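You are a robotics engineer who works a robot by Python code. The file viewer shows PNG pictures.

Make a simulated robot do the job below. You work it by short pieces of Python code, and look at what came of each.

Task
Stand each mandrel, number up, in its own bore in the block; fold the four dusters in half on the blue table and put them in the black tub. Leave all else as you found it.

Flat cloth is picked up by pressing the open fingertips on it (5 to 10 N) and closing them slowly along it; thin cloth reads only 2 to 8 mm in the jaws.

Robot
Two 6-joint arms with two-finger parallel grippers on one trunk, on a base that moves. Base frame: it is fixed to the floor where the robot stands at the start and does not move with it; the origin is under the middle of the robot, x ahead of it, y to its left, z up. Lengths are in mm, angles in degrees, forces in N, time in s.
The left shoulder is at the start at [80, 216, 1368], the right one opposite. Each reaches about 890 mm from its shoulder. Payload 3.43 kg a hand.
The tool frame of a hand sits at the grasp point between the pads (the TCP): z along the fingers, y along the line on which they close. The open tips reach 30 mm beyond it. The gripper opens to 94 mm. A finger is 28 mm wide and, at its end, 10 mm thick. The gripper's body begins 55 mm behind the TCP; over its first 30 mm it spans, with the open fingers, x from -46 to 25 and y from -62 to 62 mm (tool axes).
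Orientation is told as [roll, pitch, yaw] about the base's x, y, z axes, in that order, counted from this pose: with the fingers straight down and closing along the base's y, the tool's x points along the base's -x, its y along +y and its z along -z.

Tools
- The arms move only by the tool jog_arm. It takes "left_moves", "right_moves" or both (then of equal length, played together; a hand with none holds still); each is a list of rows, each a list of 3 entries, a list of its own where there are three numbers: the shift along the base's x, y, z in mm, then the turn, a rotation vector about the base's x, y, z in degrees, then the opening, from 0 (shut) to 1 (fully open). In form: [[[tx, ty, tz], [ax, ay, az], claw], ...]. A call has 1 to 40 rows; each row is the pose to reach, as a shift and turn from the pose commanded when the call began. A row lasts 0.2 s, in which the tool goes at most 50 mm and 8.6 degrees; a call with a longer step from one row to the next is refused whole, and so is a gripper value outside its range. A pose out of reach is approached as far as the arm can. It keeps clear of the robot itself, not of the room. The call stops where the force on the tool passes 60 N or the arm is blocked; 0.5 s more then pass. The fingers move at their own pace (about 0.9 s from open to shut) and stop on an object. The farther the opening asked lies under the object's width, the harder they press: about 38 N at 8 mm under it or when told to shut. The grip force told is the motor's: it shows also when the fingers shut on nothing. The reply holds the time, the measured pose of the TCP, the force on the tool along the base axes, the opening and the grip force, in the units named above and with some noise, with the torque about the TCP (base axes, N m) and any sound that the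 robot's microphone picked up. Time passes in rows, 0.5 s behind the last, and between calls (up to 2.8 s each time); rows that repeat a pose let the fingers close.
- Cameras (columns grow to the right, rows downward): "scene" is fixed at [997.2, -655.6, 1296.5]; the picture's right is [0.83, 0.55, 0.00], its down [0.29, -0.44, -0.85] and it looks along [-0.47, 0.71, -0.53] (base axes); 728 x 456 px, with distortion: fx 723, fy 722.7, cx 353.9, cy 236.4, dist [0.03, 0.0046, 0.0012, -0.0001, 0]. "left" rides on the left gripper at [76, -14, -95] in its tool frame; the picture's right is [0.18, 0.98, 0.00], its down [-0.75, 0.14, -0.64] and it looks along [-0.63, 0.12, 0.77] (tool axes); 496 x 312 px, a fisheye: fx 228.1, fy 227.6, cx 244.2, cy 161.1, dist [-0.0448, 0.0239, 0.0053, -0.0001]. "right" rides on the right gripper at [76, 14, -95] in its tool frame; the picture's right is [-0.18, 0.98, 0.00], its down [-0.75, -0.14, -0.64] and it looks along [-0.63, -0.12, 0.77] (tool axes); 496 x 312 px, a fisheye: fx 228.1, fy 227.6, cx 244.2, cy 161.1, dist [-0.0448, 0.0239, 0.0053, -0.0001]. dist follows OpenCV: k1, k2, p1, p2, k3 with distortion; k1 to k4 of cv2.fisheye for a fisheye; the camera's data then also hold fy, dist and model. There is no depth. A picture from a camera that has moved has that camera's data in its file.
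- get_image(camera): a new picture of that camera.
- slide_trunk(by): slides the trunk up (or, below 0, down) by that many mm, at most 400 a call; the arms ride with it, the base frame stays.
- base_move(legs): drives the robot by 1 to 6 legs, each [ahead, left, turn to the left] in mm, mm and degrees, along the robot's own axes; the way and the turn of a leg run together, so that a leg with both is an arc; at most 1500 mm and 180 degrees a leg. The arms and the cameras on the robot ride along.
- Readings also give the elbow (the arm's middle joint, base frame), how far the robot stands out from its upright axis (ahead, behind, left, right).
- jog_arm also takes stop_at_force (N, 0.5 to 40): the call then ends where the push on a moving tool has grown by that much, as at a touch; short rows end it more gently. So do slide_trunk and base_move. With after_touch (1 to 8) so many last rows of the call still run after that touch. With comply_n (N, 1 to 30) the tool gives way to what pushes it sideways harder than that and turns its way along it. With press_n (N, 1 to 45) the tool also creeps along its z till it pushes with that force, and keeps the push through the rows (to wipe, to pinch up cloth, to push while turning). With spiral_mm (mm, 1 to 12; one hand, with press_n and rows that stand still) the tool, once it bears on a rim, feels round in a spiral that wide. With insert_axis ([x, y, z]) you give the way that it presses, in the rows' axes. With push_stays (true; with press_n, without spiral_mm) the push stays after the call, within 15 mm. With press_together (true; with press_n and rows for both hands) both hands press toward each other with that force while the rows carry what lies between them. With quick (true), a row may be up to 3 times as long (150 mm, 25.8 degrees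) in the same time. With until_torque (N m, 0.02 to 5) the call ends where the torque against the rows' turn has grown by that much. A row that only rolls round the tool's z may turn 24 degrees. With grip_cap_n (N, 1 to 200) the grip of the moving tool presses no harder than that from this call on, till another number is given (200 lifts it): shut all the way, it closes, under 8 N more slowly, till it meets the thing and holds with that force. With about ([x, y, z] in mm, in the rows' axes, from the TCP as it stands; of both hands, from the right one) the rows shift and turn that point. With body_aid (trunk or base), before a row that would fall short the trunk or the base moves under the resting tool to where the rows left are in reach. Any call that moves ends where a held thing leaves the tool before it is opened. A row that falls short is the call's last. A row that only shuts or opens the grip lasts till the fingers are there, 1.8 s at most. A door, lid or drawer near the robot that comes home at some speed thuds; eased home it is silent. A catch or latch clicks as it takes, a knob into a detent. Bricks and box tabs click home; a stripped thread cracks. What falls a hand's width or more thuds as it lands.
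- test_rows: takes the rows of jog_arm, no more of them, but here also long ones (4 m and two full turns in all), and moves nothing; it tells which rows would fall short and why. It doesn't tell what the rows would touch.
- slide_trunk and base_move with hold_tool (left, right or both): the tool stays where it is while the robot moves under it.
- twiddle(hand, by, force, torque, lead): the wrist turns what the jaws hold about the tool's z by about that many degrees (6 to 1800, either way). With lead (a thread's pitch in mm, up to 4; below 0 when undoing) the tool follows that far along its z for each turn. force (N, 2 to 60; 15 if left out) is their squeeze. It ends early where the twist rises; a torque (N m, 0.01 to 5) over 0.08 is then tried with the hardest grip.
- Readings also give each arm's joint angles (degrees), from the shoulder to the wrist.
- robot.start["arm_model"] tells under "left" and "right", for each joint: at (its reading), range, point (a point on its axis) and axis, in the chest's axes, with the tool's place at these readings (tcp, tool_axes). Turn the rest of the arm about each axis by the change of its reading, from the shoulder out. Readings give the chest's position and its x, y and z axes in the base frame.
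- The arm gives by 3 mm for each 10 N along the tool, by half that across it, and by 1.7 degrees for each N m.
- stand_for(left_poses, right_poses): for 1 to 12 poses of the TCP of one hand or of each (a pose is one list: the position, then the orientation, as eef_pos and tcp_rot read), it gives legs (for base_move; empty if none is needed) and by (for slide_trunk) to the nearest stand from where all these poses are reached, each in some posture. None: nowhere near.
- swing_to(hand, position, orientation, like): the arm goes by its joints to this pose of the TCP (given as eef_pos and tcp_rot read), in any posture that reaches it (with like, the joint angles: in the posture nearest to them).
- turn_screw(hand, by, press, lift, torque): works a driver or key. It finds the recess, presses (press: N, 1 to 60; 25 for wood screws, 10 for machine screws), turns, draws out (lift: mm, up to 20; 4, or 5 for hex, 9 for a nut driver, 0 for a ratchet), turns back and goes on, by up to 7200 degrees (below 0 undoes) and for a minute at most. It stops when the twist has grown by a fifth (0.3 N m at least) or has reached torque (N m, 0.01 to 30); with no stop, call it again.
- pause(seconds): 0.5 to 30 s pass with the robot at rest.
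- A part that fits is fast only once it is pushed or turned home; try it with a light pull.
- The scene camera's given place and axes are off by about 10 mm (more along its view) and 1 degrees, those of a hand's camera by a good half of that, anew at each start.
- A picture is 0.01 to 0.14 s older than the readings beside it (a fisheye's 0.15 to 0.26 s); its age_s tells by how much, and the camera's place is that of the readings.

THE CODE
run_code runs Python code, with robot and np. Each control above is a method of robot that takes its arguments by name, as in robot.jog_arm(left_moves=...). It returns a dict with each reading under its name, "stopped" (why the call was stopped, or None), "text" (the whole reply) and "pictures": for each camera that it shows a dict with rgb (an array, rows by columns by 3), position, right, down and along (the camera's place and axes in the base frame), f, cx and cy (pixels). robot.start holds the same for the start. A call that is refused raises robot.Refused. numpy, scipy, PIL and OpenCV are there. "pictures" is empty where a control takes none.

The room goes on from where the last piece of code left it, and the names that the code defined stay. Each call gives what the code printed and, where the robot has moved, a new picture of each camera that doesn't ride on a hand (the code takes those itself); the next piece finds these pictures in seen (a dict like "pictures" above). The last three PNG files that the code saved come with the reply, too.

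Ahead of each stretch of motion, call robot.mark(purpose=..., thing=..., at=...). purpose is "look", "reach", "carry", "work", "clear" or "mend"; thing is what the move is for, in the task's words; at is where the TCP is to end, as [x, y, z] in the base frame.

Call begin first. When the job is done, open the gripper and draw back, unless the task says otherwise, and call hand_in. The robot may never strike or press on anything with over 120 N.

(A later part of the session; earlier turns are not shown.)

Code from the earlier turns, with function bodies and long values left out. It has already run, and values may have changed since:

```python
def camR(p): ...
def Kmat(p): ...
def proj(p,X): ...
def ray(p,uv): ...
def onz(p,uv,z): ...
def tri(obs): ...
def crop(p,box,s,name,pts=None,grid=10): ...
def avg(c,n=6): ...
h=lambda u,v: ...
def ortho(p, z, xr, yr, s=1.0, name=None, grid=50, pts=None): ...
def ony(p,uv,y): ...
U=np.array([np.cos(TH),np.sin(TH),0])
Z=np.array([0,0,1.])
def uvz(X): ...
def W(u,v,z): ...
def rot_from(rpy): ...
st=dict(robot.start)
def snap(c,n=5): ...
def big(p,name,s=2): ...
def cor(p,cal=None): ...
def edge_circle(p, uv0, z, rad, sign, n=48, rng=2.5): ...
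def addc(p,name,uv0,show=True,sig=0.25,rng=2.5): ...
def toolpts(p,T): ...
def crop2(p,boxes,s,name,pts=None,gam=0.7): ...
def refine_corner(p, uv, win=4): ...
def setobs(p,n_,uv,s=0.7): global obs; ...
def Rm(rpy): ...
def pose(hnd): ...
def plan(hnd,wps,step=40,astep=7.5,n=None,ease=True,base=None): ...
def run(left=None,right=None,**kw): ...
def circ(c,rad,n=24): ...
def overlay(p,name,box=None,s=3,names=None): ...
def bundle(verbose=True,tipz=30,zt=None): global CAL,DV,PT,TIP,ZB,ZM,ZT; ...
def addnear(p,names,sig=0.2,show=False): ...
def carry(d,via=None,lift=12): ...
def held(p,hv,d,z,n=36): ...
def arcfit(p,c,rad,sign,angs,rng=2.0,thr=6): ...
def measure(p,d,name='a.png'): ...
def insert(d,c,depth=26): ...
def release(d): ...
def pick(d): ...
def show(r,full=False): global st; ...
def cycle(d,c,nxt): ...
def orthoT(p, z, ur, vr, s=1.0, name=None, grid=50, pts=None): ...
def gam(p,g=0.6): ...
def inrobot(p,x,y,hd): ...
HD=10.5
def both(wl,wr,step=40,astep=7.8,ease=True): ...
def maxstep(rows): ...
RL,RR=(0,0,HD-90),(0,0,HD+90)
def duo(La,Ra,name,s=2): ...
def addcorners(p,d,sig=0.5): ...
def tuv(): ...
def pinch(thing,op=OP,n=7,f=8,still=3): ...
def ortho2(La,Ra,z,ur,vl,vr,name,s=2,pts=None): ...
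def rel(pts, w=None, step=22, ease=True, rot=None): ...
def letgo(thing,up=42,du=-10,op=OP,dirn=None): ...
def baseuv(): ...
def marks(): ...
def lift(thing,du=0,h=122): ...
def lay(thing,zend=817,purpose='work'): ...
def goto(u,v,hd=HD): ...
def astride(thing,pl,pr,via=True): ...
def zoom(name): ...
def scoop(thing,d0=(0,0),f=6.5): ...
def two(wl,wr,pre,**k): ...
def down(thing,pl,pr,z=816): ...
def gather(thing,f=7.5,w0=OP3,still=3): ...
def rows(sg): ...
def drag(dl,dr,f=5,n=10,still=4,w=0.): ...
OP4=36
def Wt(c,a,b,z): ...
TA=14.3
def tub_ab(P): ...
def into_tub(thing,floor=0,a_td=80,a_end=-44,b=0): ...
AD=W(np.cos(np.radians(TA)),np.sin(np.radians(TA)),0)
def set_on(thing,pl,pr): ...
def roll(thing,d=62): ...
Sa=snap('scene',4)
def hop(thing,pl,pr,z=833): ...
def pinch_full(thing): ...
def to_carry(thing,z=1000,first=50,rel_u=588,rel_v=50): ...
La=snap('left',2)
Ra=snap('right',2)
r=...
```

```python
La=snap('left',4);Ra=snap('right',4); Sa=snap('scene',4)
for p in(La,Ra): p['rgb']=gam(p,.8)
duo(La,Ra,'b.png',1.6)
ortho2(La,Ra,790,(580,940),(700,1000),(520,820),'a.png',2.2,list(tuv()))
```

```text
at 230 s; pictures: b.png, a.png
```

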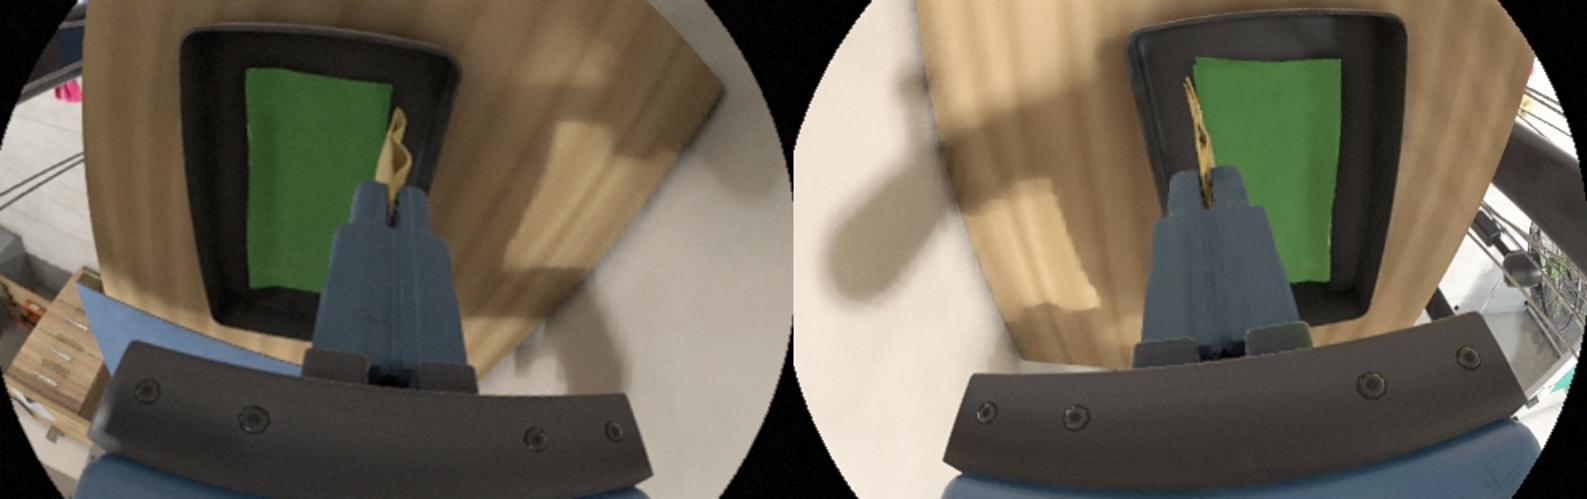

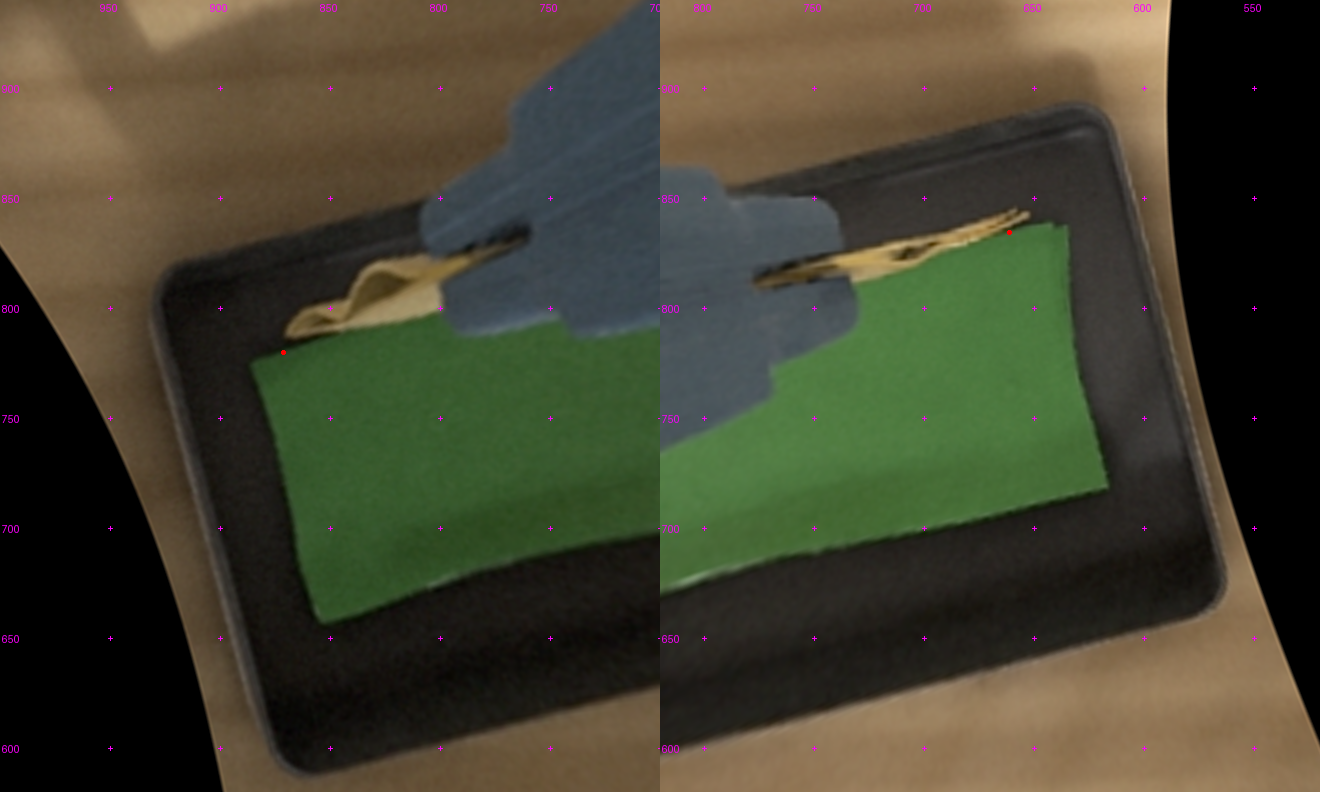

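```python
r=into_tub('yellow duster',floor=6,a_td=78,a_end=-47)
La=snap('left',2);Ra=snap('right',2)
for p in(La,Ra): p['rgb']=gam(p,.8)
duo(La,Ra,'b.png',1.6)
if not r['stopped']: r=letgo('yellow duster',up=58,du=-7,op=36,dirn=AD)
```

```text
left [ 622.7 1006.7  943.1] [  0.    0.  -64.9] F [-0.2  0.  -1.7] w 2.4 g 34.2 q [-6.3, 23.7, 0.0, 72.7, 0.0, -96.3, -69.4]
right [713.9 810.6 943. ] [  0.2  -0.1 115. ] F [ 0.7 -2.3 -0.7] w 2.4 g 37.2 q [-16.9, 40.1, 0.0, 44.8, 0.1, -85.0, -87.3]
  t 231.9 stopped None chest [87.0, 740.9, 1467.1]
{'stops so far': 1}
left [509.2 953.7 827.1] [  0.    0.  -65.5] F [-0.9 -1.4  0.9] w 2.4 g 34.7 q [-12.8, 6.0, 0.0, 76.4, 0.0, -82.4, -63.5]
right [600.  756.3 828.1] [ -0.3   0.2 114.9] F [ 1.2 -1.1  0.7] w 2.4 g 38.1 q [-17.6, 17.4, 0.0, 61.2, -0.2, -78.3, -86.4]
  t 235.4 stopped None chest [86.3, 740.6, 1467.2]
{'stops so far': 1}
[[674.5 844.9 827.1]
 [727.8 634.3 828.1]] [[ -47.1  108.9]
 [ -47.5 -108.3]]
left [502.4 950.6 885.6] [  0.    0.  -65.5] F [0.  0.3 0. ] w 36.4 g 0.1 q [-13.3, 3.5, 0.0, 90.1, 0.0, -93.6, -63.0]
right [593.6 753.1 885.8] [ -0.2   0.2 114.9] F [ 0.1 -3.4 -1.3] w 36.4 g 0.0 q [-17.6, 13.8, 0.0, 76.9, -0.2, -90.4, -86.4]
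  t 237.5 stopped None chest [86.3, 740.6, 1467.1]
{'stops so far': 1}
[[667.2 843.1 885.6]
 [720.9 632.3 885.8]]
at 237 s; pictures: scene, b.png
```

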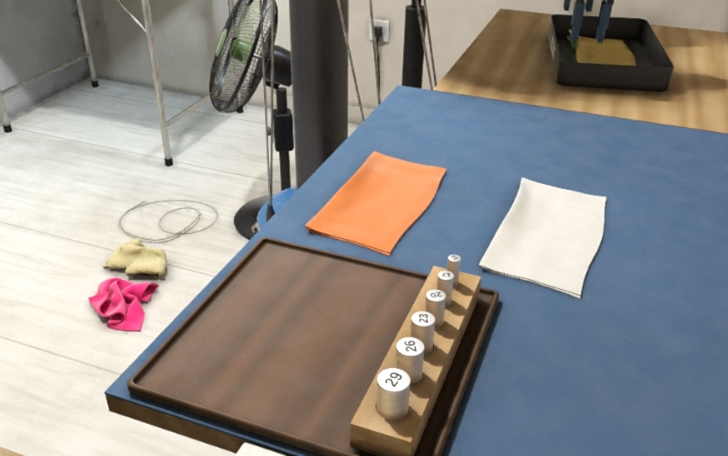

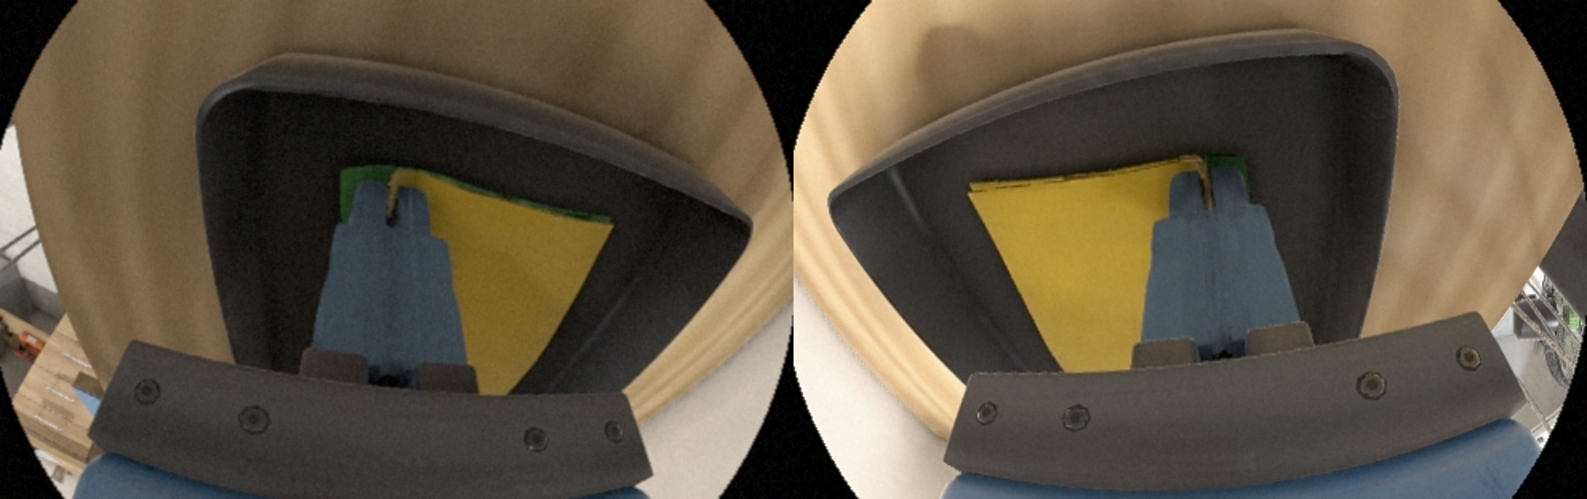

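```python
def checktub():
    La=snap('left',5);Ra=snap('right',5); Sa=snap('scene',5)
    for p in(La,Ra): p['rgb']=gam(p,.8)
    ortho2(La,Ra,793,(600,900),(700,940),(570,810),'a.png',2.8,list(tuv()))
    crop(gam(Sa,.8),(530,0,700,110),6,'b.png'); return La,Ra,Sa
La,Ra,Sa=checktub()
```

```text
at 237 s; pictures: a.png, b.png
```

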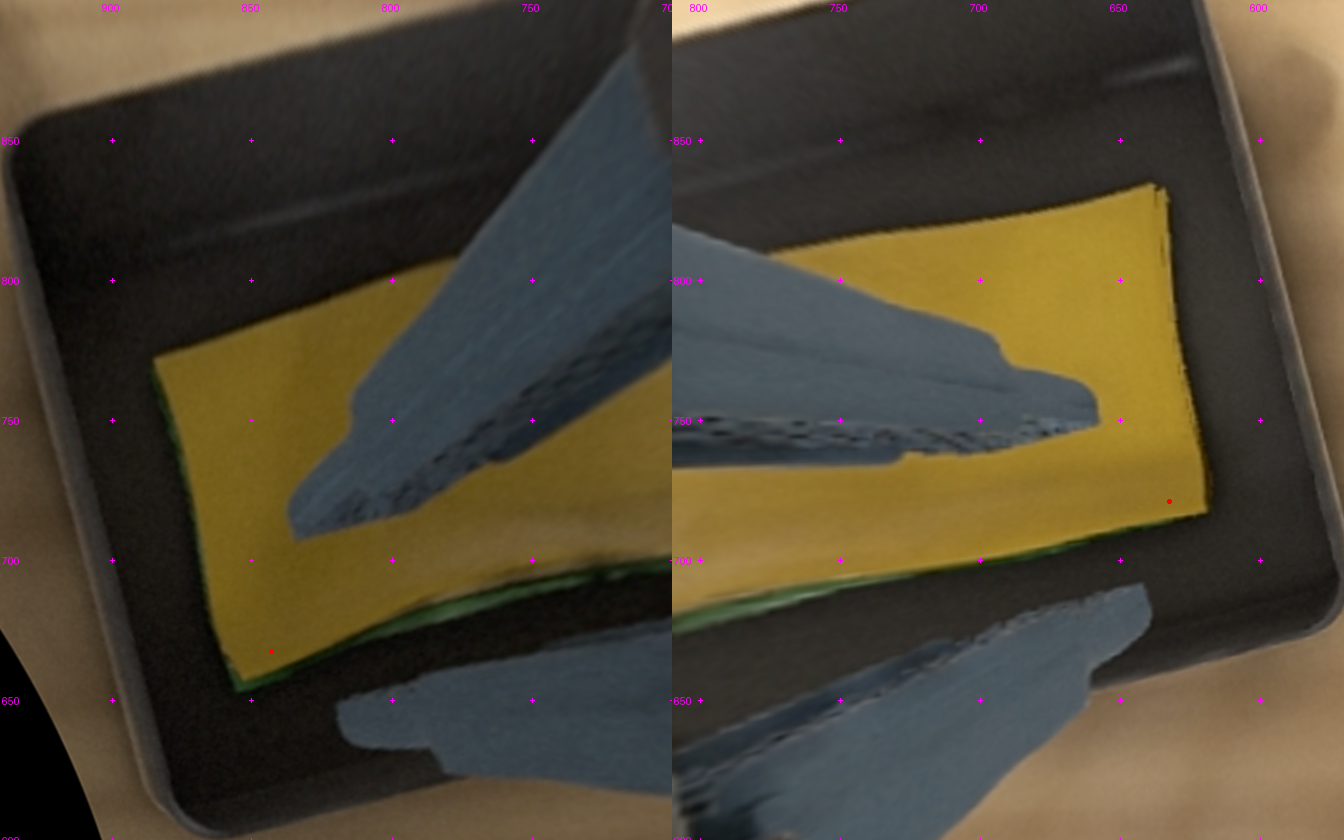

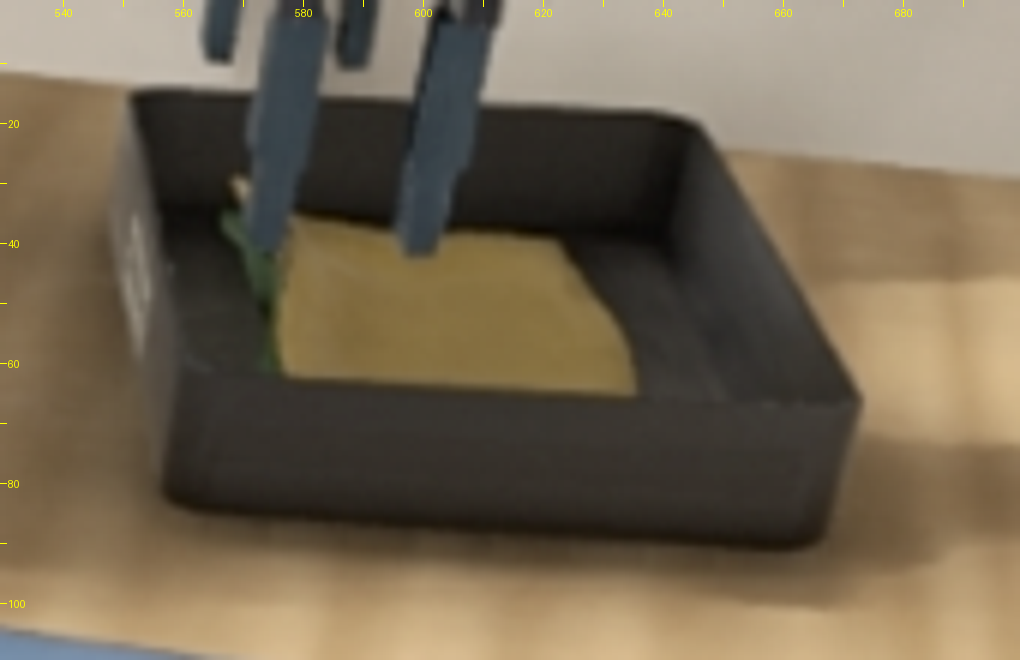

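```python
robot.mark(purpose='reach',thing='white duster',at=W(767,-86,813).tolist())
r=goto(220,12)
```

```text
left [633.3 264.5 885.1] [  0.   -0.1 -65.3] F [-0.6 -0.9 -0.7] w 36.4 g 0.0 q [-13.3, 3.5, 0.0, 90.1, 0.0, -93.5, -63.0]
right [725.   67.3 885.6] [ -0.2   0.2 115.1] F [-0.7 -1.3  0.1] w 36.4 g 0.0 q [-17.6, 13.8, 0.0, 76.9, -0.2, -90.5, -86.4]
  t 241.9 stopped None chest [218.1, 53.1, 1467.1]
{'stops so far': 1}
base [222.   14.9  10.9] hands [[670.9 144.7 885.1]
 [725.1 -65.9 885.6]]
at 242 s; pictures: scene
```

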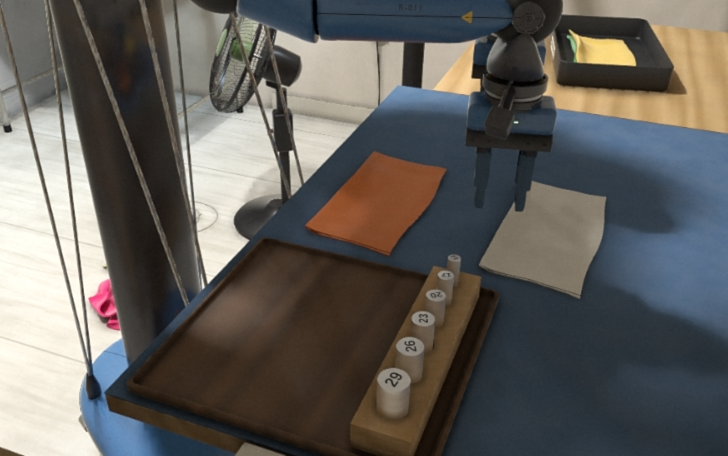

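```python
assert not st['stopped']
gl,gr=W(764,129,877),W(767,-86,877)
l,r_=both([(gl,RL,OP4)],[(gr,RR,OP4)],step=30)
t=robot.test_rows(left_moves=l,right_moves=r_)['text']; assert t.startswith('every'),t
run(l,r_); print(tuv())
show(robot.slide_trunk(by=float(817-tuv()[:,2].mean()))); print(tuv())
La=snap('left',2);Ra=snap('right',2)
ortho2(La,Ra,ZT+3,(690,920),(30,180),(-130,20),'b.png',3,list(tuv()))
r=roll('white duster',64)
La=snap('left',3);Ra=snap('right',3)
ortho2(La,Ra,ZT+3,(700,930),(30,180),(-130,20),'a.png',4,list(tuv()))
```

```text
left [727.4 265.9 876.5] [ -0.1   0.1 -79.4] F [-1.1 -0.9 -0.8] w 36.4 g 0.1 q [-12.6, 19.9, 0.0, 66.5, -0.1, -86.5, -77.8]
right [769.6  55.3 876.8] [  0.    0.1 100.5] F [-0.2 -0.4 -1.1] w 36.4 g 0.1 q [-13.9, 20.4, 0.0, 65.7, -0.1, -86.1, -75.6]
  t 243.9 stopped None chest [218.4, 51.8, 1467.1]
{'stops so far': 1}
[[763.7 128.9 876.5]
 [766.8 -85.9 876.8]]
left [727.8 266.4 817.1] [ -0.1   0.1 -79.4] F [-0.5 -1.  -0.6] w 36.4 g 0.0 q [-12.5, 19.9, 0.0, 66.4, -0.1, -86.4, -77.9]
right [770.1  55.5 817.3] [ -0.1   0.1 100.5] F [ 0.5 -2.9 -0.9] w 36.4 g 0.0 q [-13.9, 20.5, 0.0, 65.5, -0.1, -86.0, -75.6]
  t 245.2 stopped None chest [218.1, 51.6, 1407.5]
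{'stops so far': 1}
[[764.2 129.3 817.1]
 [767.3 -85.8 817.3]]
left [790.2 277.3 812. ] [ -0.4   0.1 -79.4] F [-1.6 -0.3  4.8] w 35.6 g 0.0 q [-11.2, 35.2, 0.0, 40.1, -0.1, -75.8, -79.2]
right [833.1  67.1 812.6] [  0.2   0.1 100.5] F [-0.3 -2.1  3.8] w 35.6 g 0.3 q [-12.1, 36.1, 0.0, 38.7, 0.0, -75.0, -77.3]
  t 248.2 stopped None chest [217.2, 51.5, 1407.5]
{'stops so far': 1}
[[827.5 128.7 812. ]
 [831.4 -85.8 812.6]]
at 248 s; pictures: scene, b.png, a.png
```

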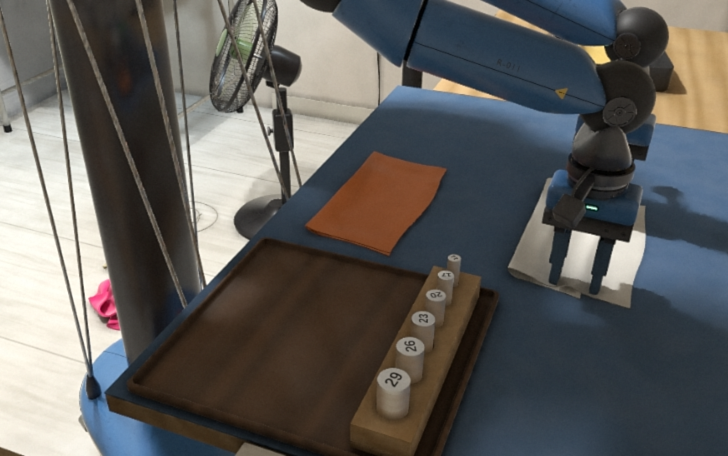

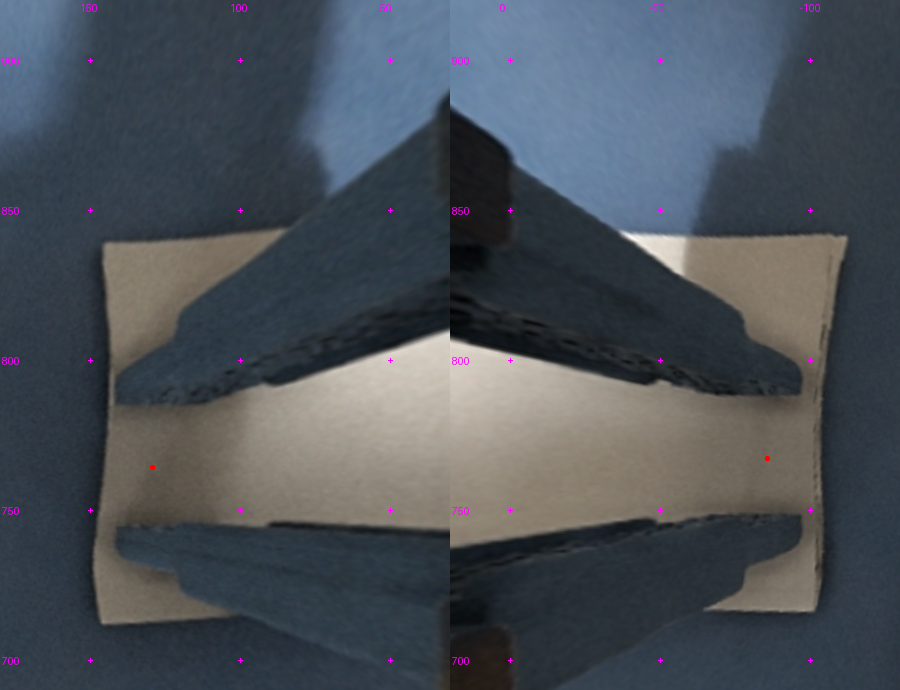

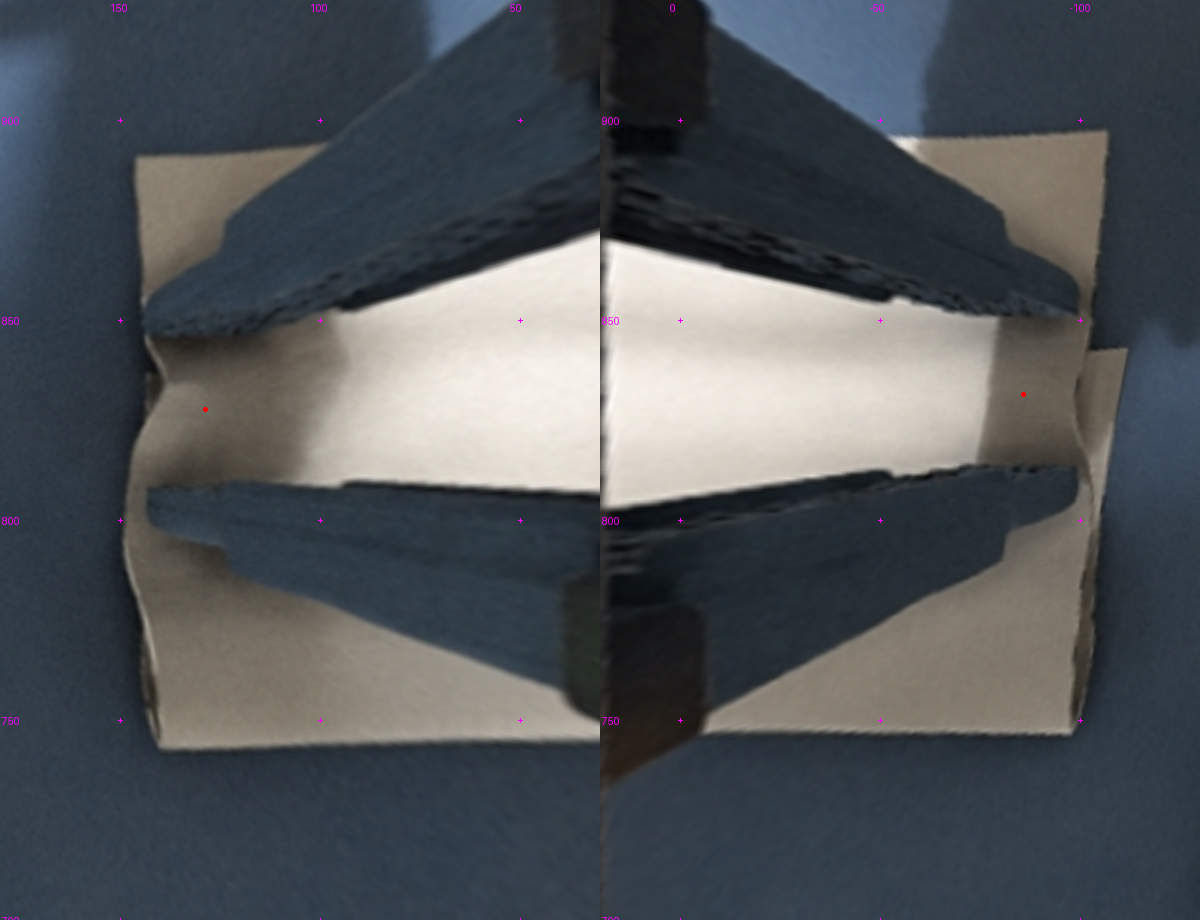

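```python
hop('white duster',(770.5,129),(775,-86))
r=pinch_full('white duster')
La,Ra=zoom('c.png'); ortho2(La,Ra,ZT+3,(700,930),(30,180),(-130,20),'a.png',4,list(tuv()))
```

```text
left [734.  267.9 815.4] [  0.5  -0.1 -79.4] F [-0.1 -0.8 -0.1] w 35.6 g 0.0 q [-12.3, 20.7, 0.0, 64.9, 0.0, -85.2, -78.1]
right [777.2  56.9 814.8] [ -0.4  -0.1 100.5] F [ 0.9 -1.1  0.2] w 35.6 g 0.1 q [-13.6, 21.7, 0.0, 63.2, 0.0, -84.6, -75.9]
  t 250.5 stopped None chest [218.5, 51.8, 1407.5]
{'stops so far': 1}
[[770.5 129.7 815.4]
 [774.6 -85.7 814.8]]
left [732.4 267.3 812.2] [  0.5  -0.1 -79.6] F [-3.6 -0.6  7.1] w 2.4 g 38.5 q [-12.3, 21.1, 0.0, 63.5, 0.0, -84.2, -78.3]
right [774.9  56.6 812.5] [ -0.3  -0.3 100.4] F [-5.5 -3.9 11.7] w 2.4 g 38.0 q [-13.5, 22.0, 0.0, 62.1, 0.3, -83.9, -75.8]
  t 253.7 stopped None chest [214.8, 50.9, 1407.5]
{'left_mean force': [-3.24, 0.22, 6.97], 'right_mean force': [-1.35, -2.12, 7.04], 'stops so far': 1}
[[768.8 129.4 812.2]
 [772.2 -85.6 812.5]]
at 254 s; pictures: scene, c.png, a.png
```

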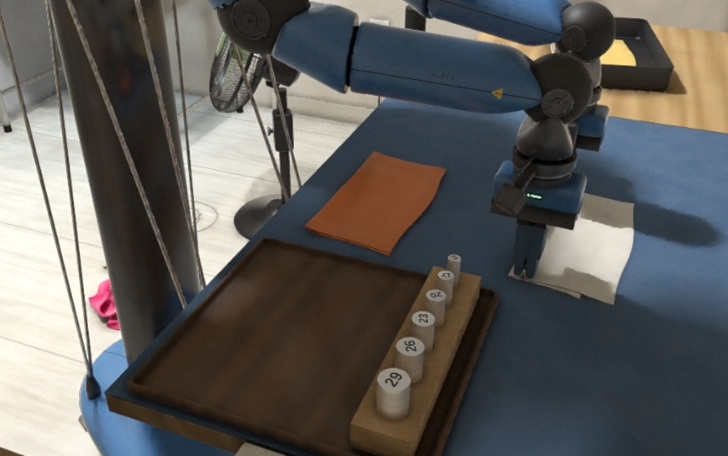

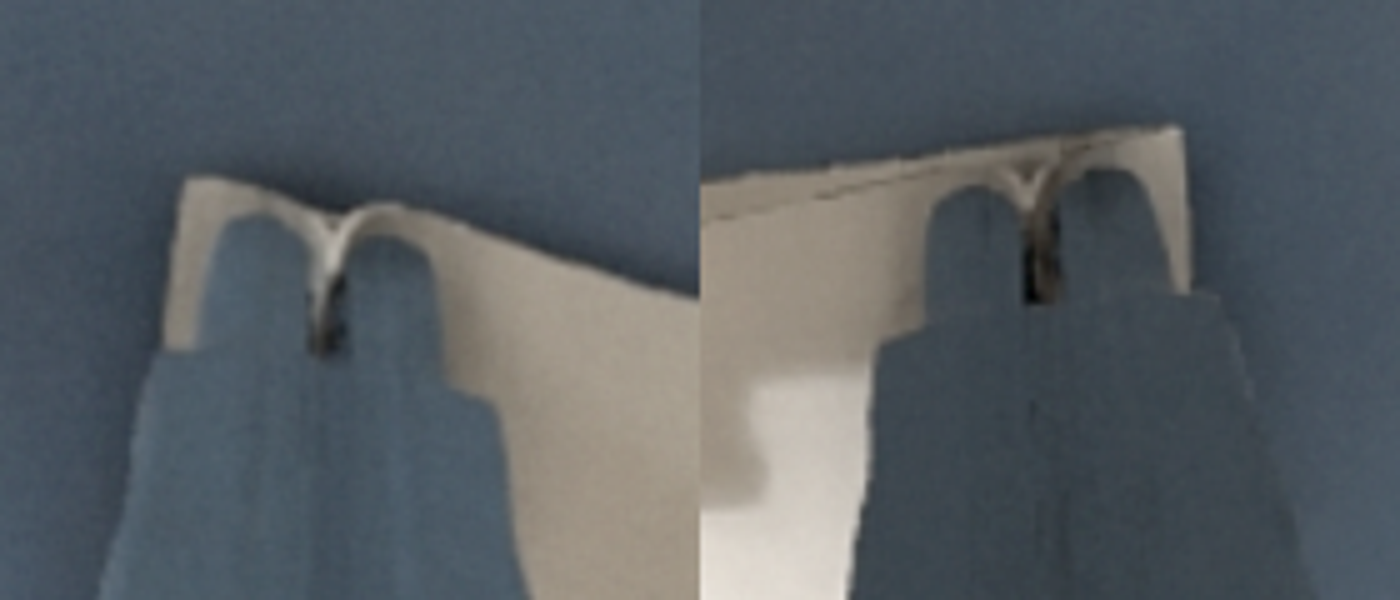

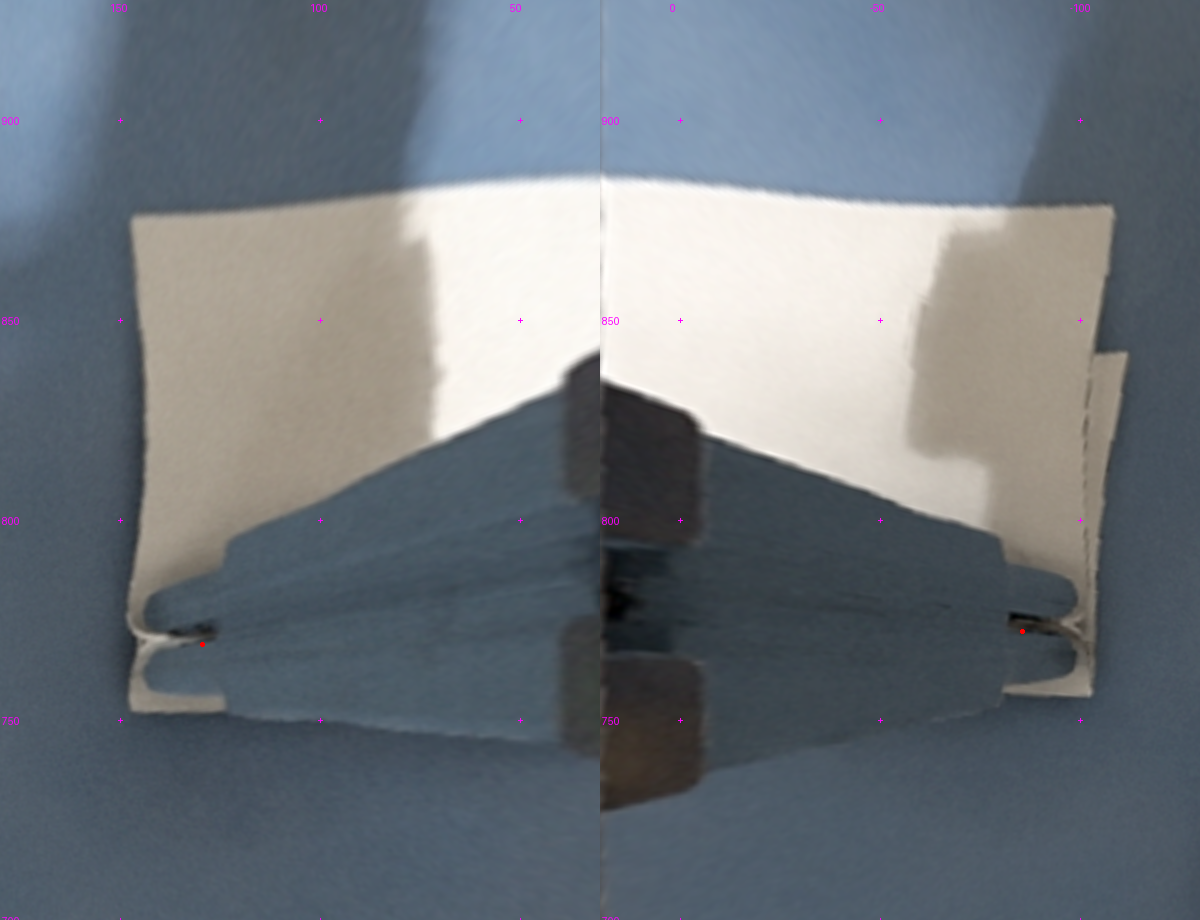

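```python
robot.mark(purpose='carry',thing='white duster',at=(pose('right')[0]+60*Z).tolist())
show(robot.slide_trunk(by=60)); assert not st['stopped']
r=to_carry('white duster',z=1003,first=30,rel_u=580,rel_v=52)
La=snap('left',2);Ra=snap('right',2); duo(La,Ra,'a.png',1.6)
if not r['stopped'] and min(r['left_gripper_width'],r['right_gripper_width'])>1.2:
    robot.mark(purpose='carry',thing='white duster',at=W(826,660,1000).tolist()); r=goto(218,708)
```

```text
left [735.  267.8 867.1] [  0.5  -0.1 -79.6] F [-0.5 -0.3  0.7] w 2.4 g 37.3 q [-12.3, 21.1, 0.0, 62.8, 0.0, -83.4, -78.3]
right [778.  57. 867.] [ -0.3  -0.4 100.4] F [-0.3 -0.9 -0.4] w 2.4 g 37.8 q [-13.5, 22.1, 0.0, 61.3, 0.3, -83.0, -75.9]
  t 255.0 stopped None chest [219.7, 51.9, 1467.8]
{'stops so far': 1}
left [ 729.5  313.3 1004. ] [ -0.3   0.1 -64.8] F [-0.8  0.2 -0.4] w 2.4 g 38.3 q [-6.8, 20.8, 0.0, 87.9, 0.0, -109.0, -69.1]
right [ 821.1  118.2 1003.9] [  0.2   0.4 115. ] F [-0.5 -2.  -1.2] w 2.4 g 37.8 q [-17.7, 33.7, 0.0, 66.9, -0.4, -100.9, -86.4]
  t 257.7 stopped None chest [218.4, 51.4, 1467.8]
{'stops so far': 1}
[[ 774.4  175.1 1004. ]
 [ 828.9  -33.4 1003.9]]
left [ 591.7 1002.1 1003.8] [ -0.2   0.2 -64.4] F [ 1.1  0.5 -1.1] w 2.4 g 38.4 q [-6.9, 20.8, 0.0, 87.8, 0.0, -108.9, -69.1]
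right [ 684.6  807.8 1003.7] [  0.2   0.3 115.9] F [-0.5 -1.3 -1.8] w 2.4 g 37.6 q [-17.7, 33.6, 0.0, 67.0, -0.4, -100.9, -86.8]
  t 263.4 stopped None chest [82.8, 736.0, 1467.8]
{'stops so far': 1}
base [213.9 711.8  11.6] hands [[ 764.4  877.5 1003.8]
 [ 820.3  669.5 1003.7]]
at 264 s; pictures: scene, a.png
```

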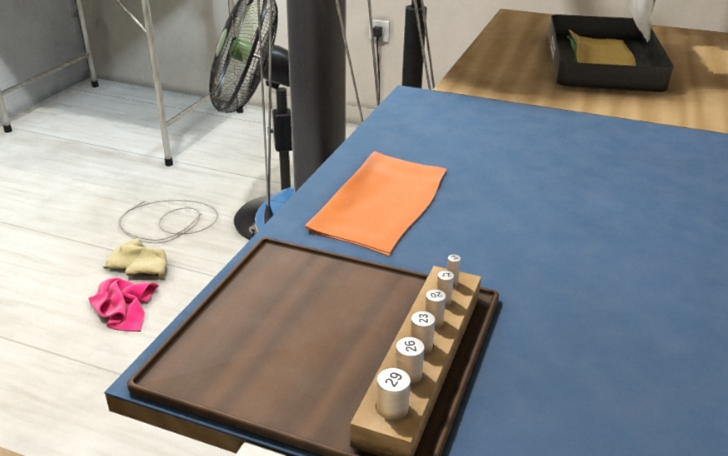

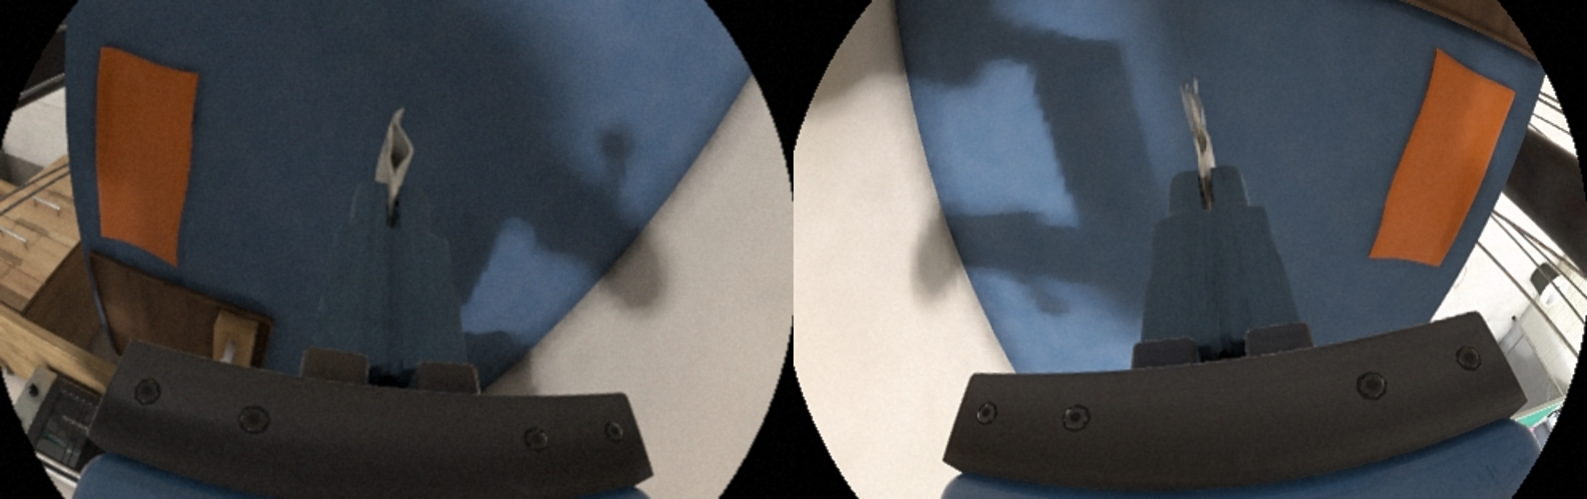

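```python
La=snap('left',4);Ra=snap('right',4); Sa=snap('scene',4)
for p in(La,Ra): p['rgb']=gam(p,.8)
duo(La,Ra,'b.png',1.6)
ortho2(La,Ra,793,(580,940),(700,1000),(520,820),'a.png',2.2,list(tuv()))
```

```text
at 264 s; pictures: b.png, a.png
```

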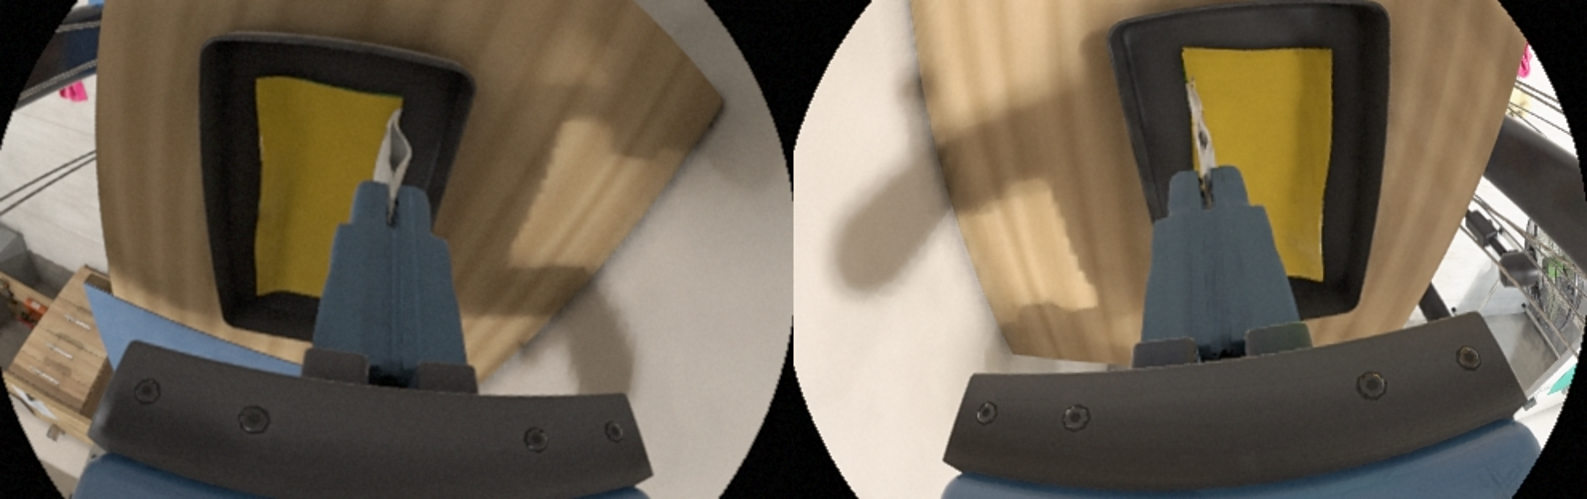

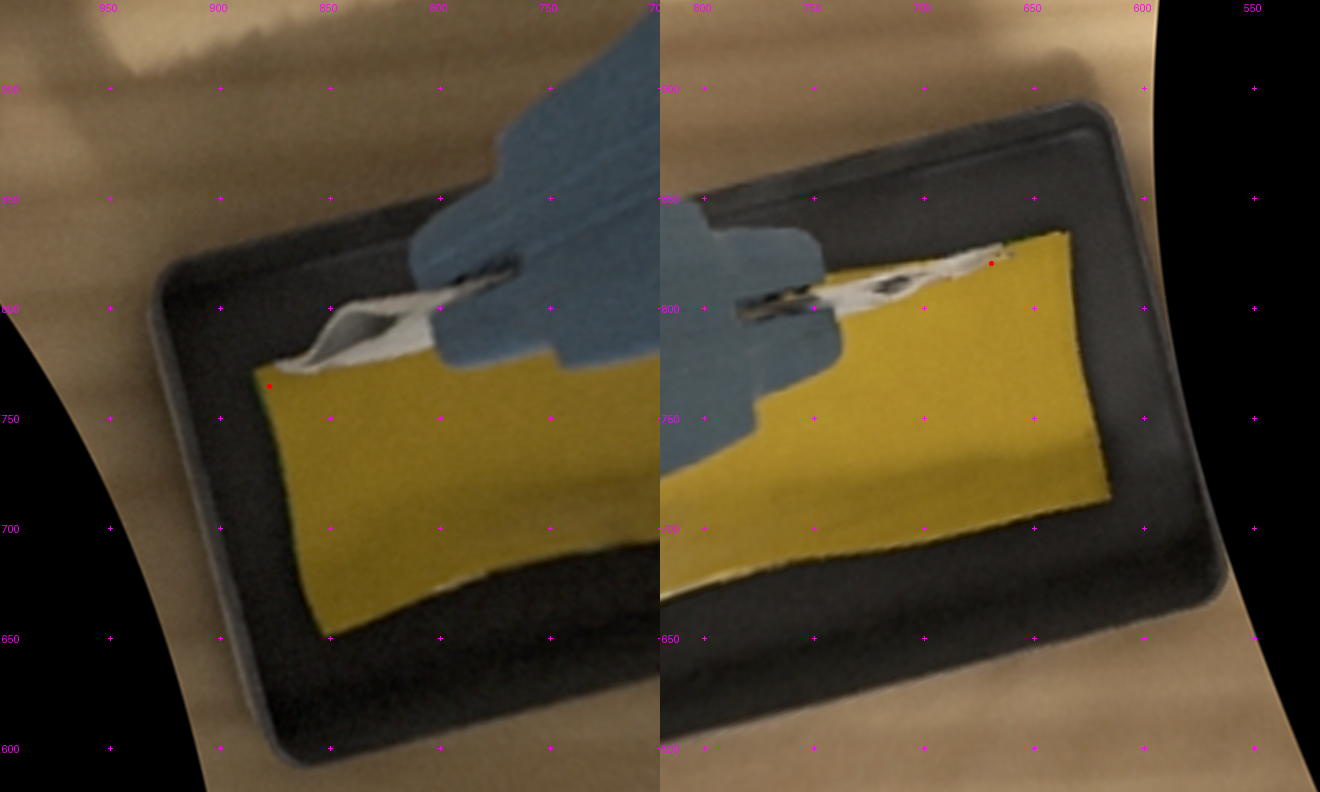

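```python
r=into_tub('white duster',floor=10,a_td=69,a_end=-56)
La=snap('left',2);Ra=snap('right',2)
for p in(La,Ra): p['rgb']=gam(p,.8)
duo(La,Ra,'c.png',1.6)
if not r['stopped']: r=letgo('white duster',up=56,du=-5,op=32,dirn=AD)
```

```text
left [ 615.1 1002.2  947.3] [ -0.3   0.1 -65. ] F [-0.3 -0.6  0. ] w 2.4 g 37.7 q [-7.2, 23.8, 0.0, 73.1, 0.0, -97.1, -69.3]
right [705.  807.  947.1] [ -0.1  -0.2 115. ] F [ 2.  -2.  -1.6] w 2.4 g 37.9 q [-16.3, 37.7, 0.0, 49.8, 0.1, -87.3, -87.2]
  t 265.6 stopped None chest [82.4, 737.8, 1467.8]
{'stops so far': 1}
left [501.9 948.4 831. ] [  0.3  -0.3 -65.6] F [-0.5 -0.5  0.8] w 2.4 g 37.9 q [-13.9, 5.6, 0.0, 77.5, 0.1, -82.7, -63.1]
right [592.  752.4 831.5] [  0.2   0.4 114.9] F [ 0.  -1.5 -0.7] w 2.4 g 38.0 q [-17.1, 16.2, 0.0, 63.5, -0.4, -79.9, -86.2]
  t 269.7 stopped None chest [82.3, 737.8, 1467.8]
{'stops so far': 1}
[[666.3 841.1 831. ]
 [719.2 631.9 831.5]] [[ -55.9  107.2]
 [ -56.4 -108.5]]
left [497.6 946.1 887.2] [  0.4  -0.3 -65.6] F [-0.7 -0.1 -0.5] w 32.4 g 0.2 q [-14.3, 3.6, 0.0, 90.1, 0.1, -93.3, -62.8]
right [587.3 749.9 887.3] [  0.2   0.4 114.9] F [ 2.  -1.5 -0.6] w 32.4 g 0.1 q [-17.1, 13.2, 0.0, 77.8, -0.4, -91.3, -86.3]
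  t 271.8 stopped None chest [82.1, 737.8, 1467.8]
{'stops so far': 1}
[[661.7 839.6 887.2]
 [714.1 630.3 887.3]]
at 272 s; pictures: scene, c.png
```

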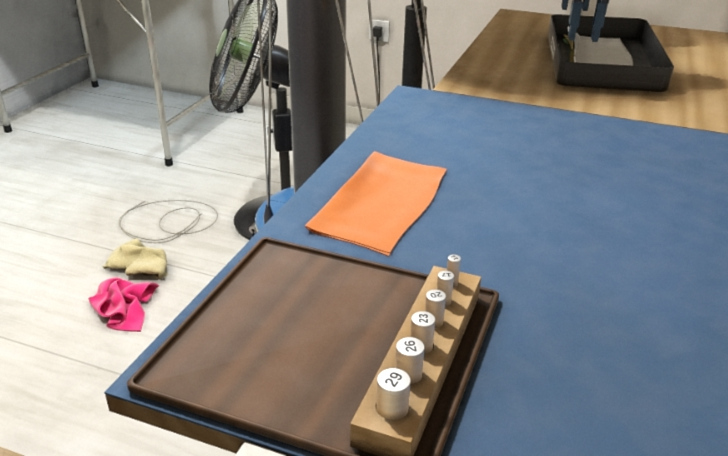

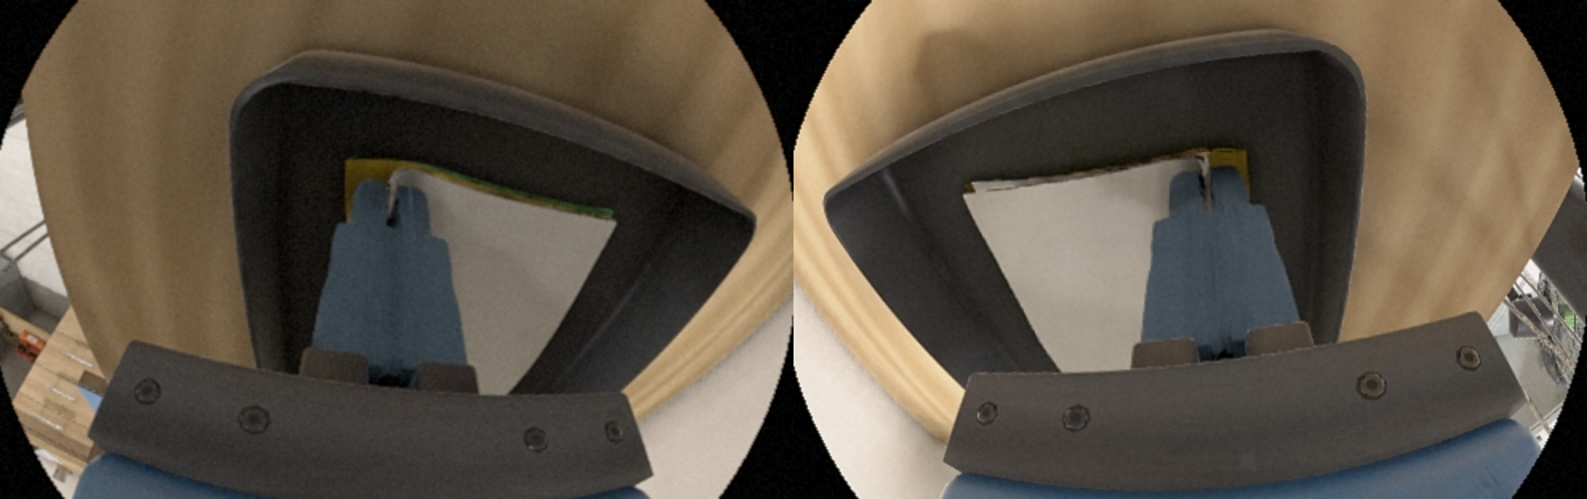

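```python
La,Ra,Sa=checktub(); duo(La,Ra,'c.png',1.6)
```

```text
at 272 s; pictures: a.png, b.png, c.png
```

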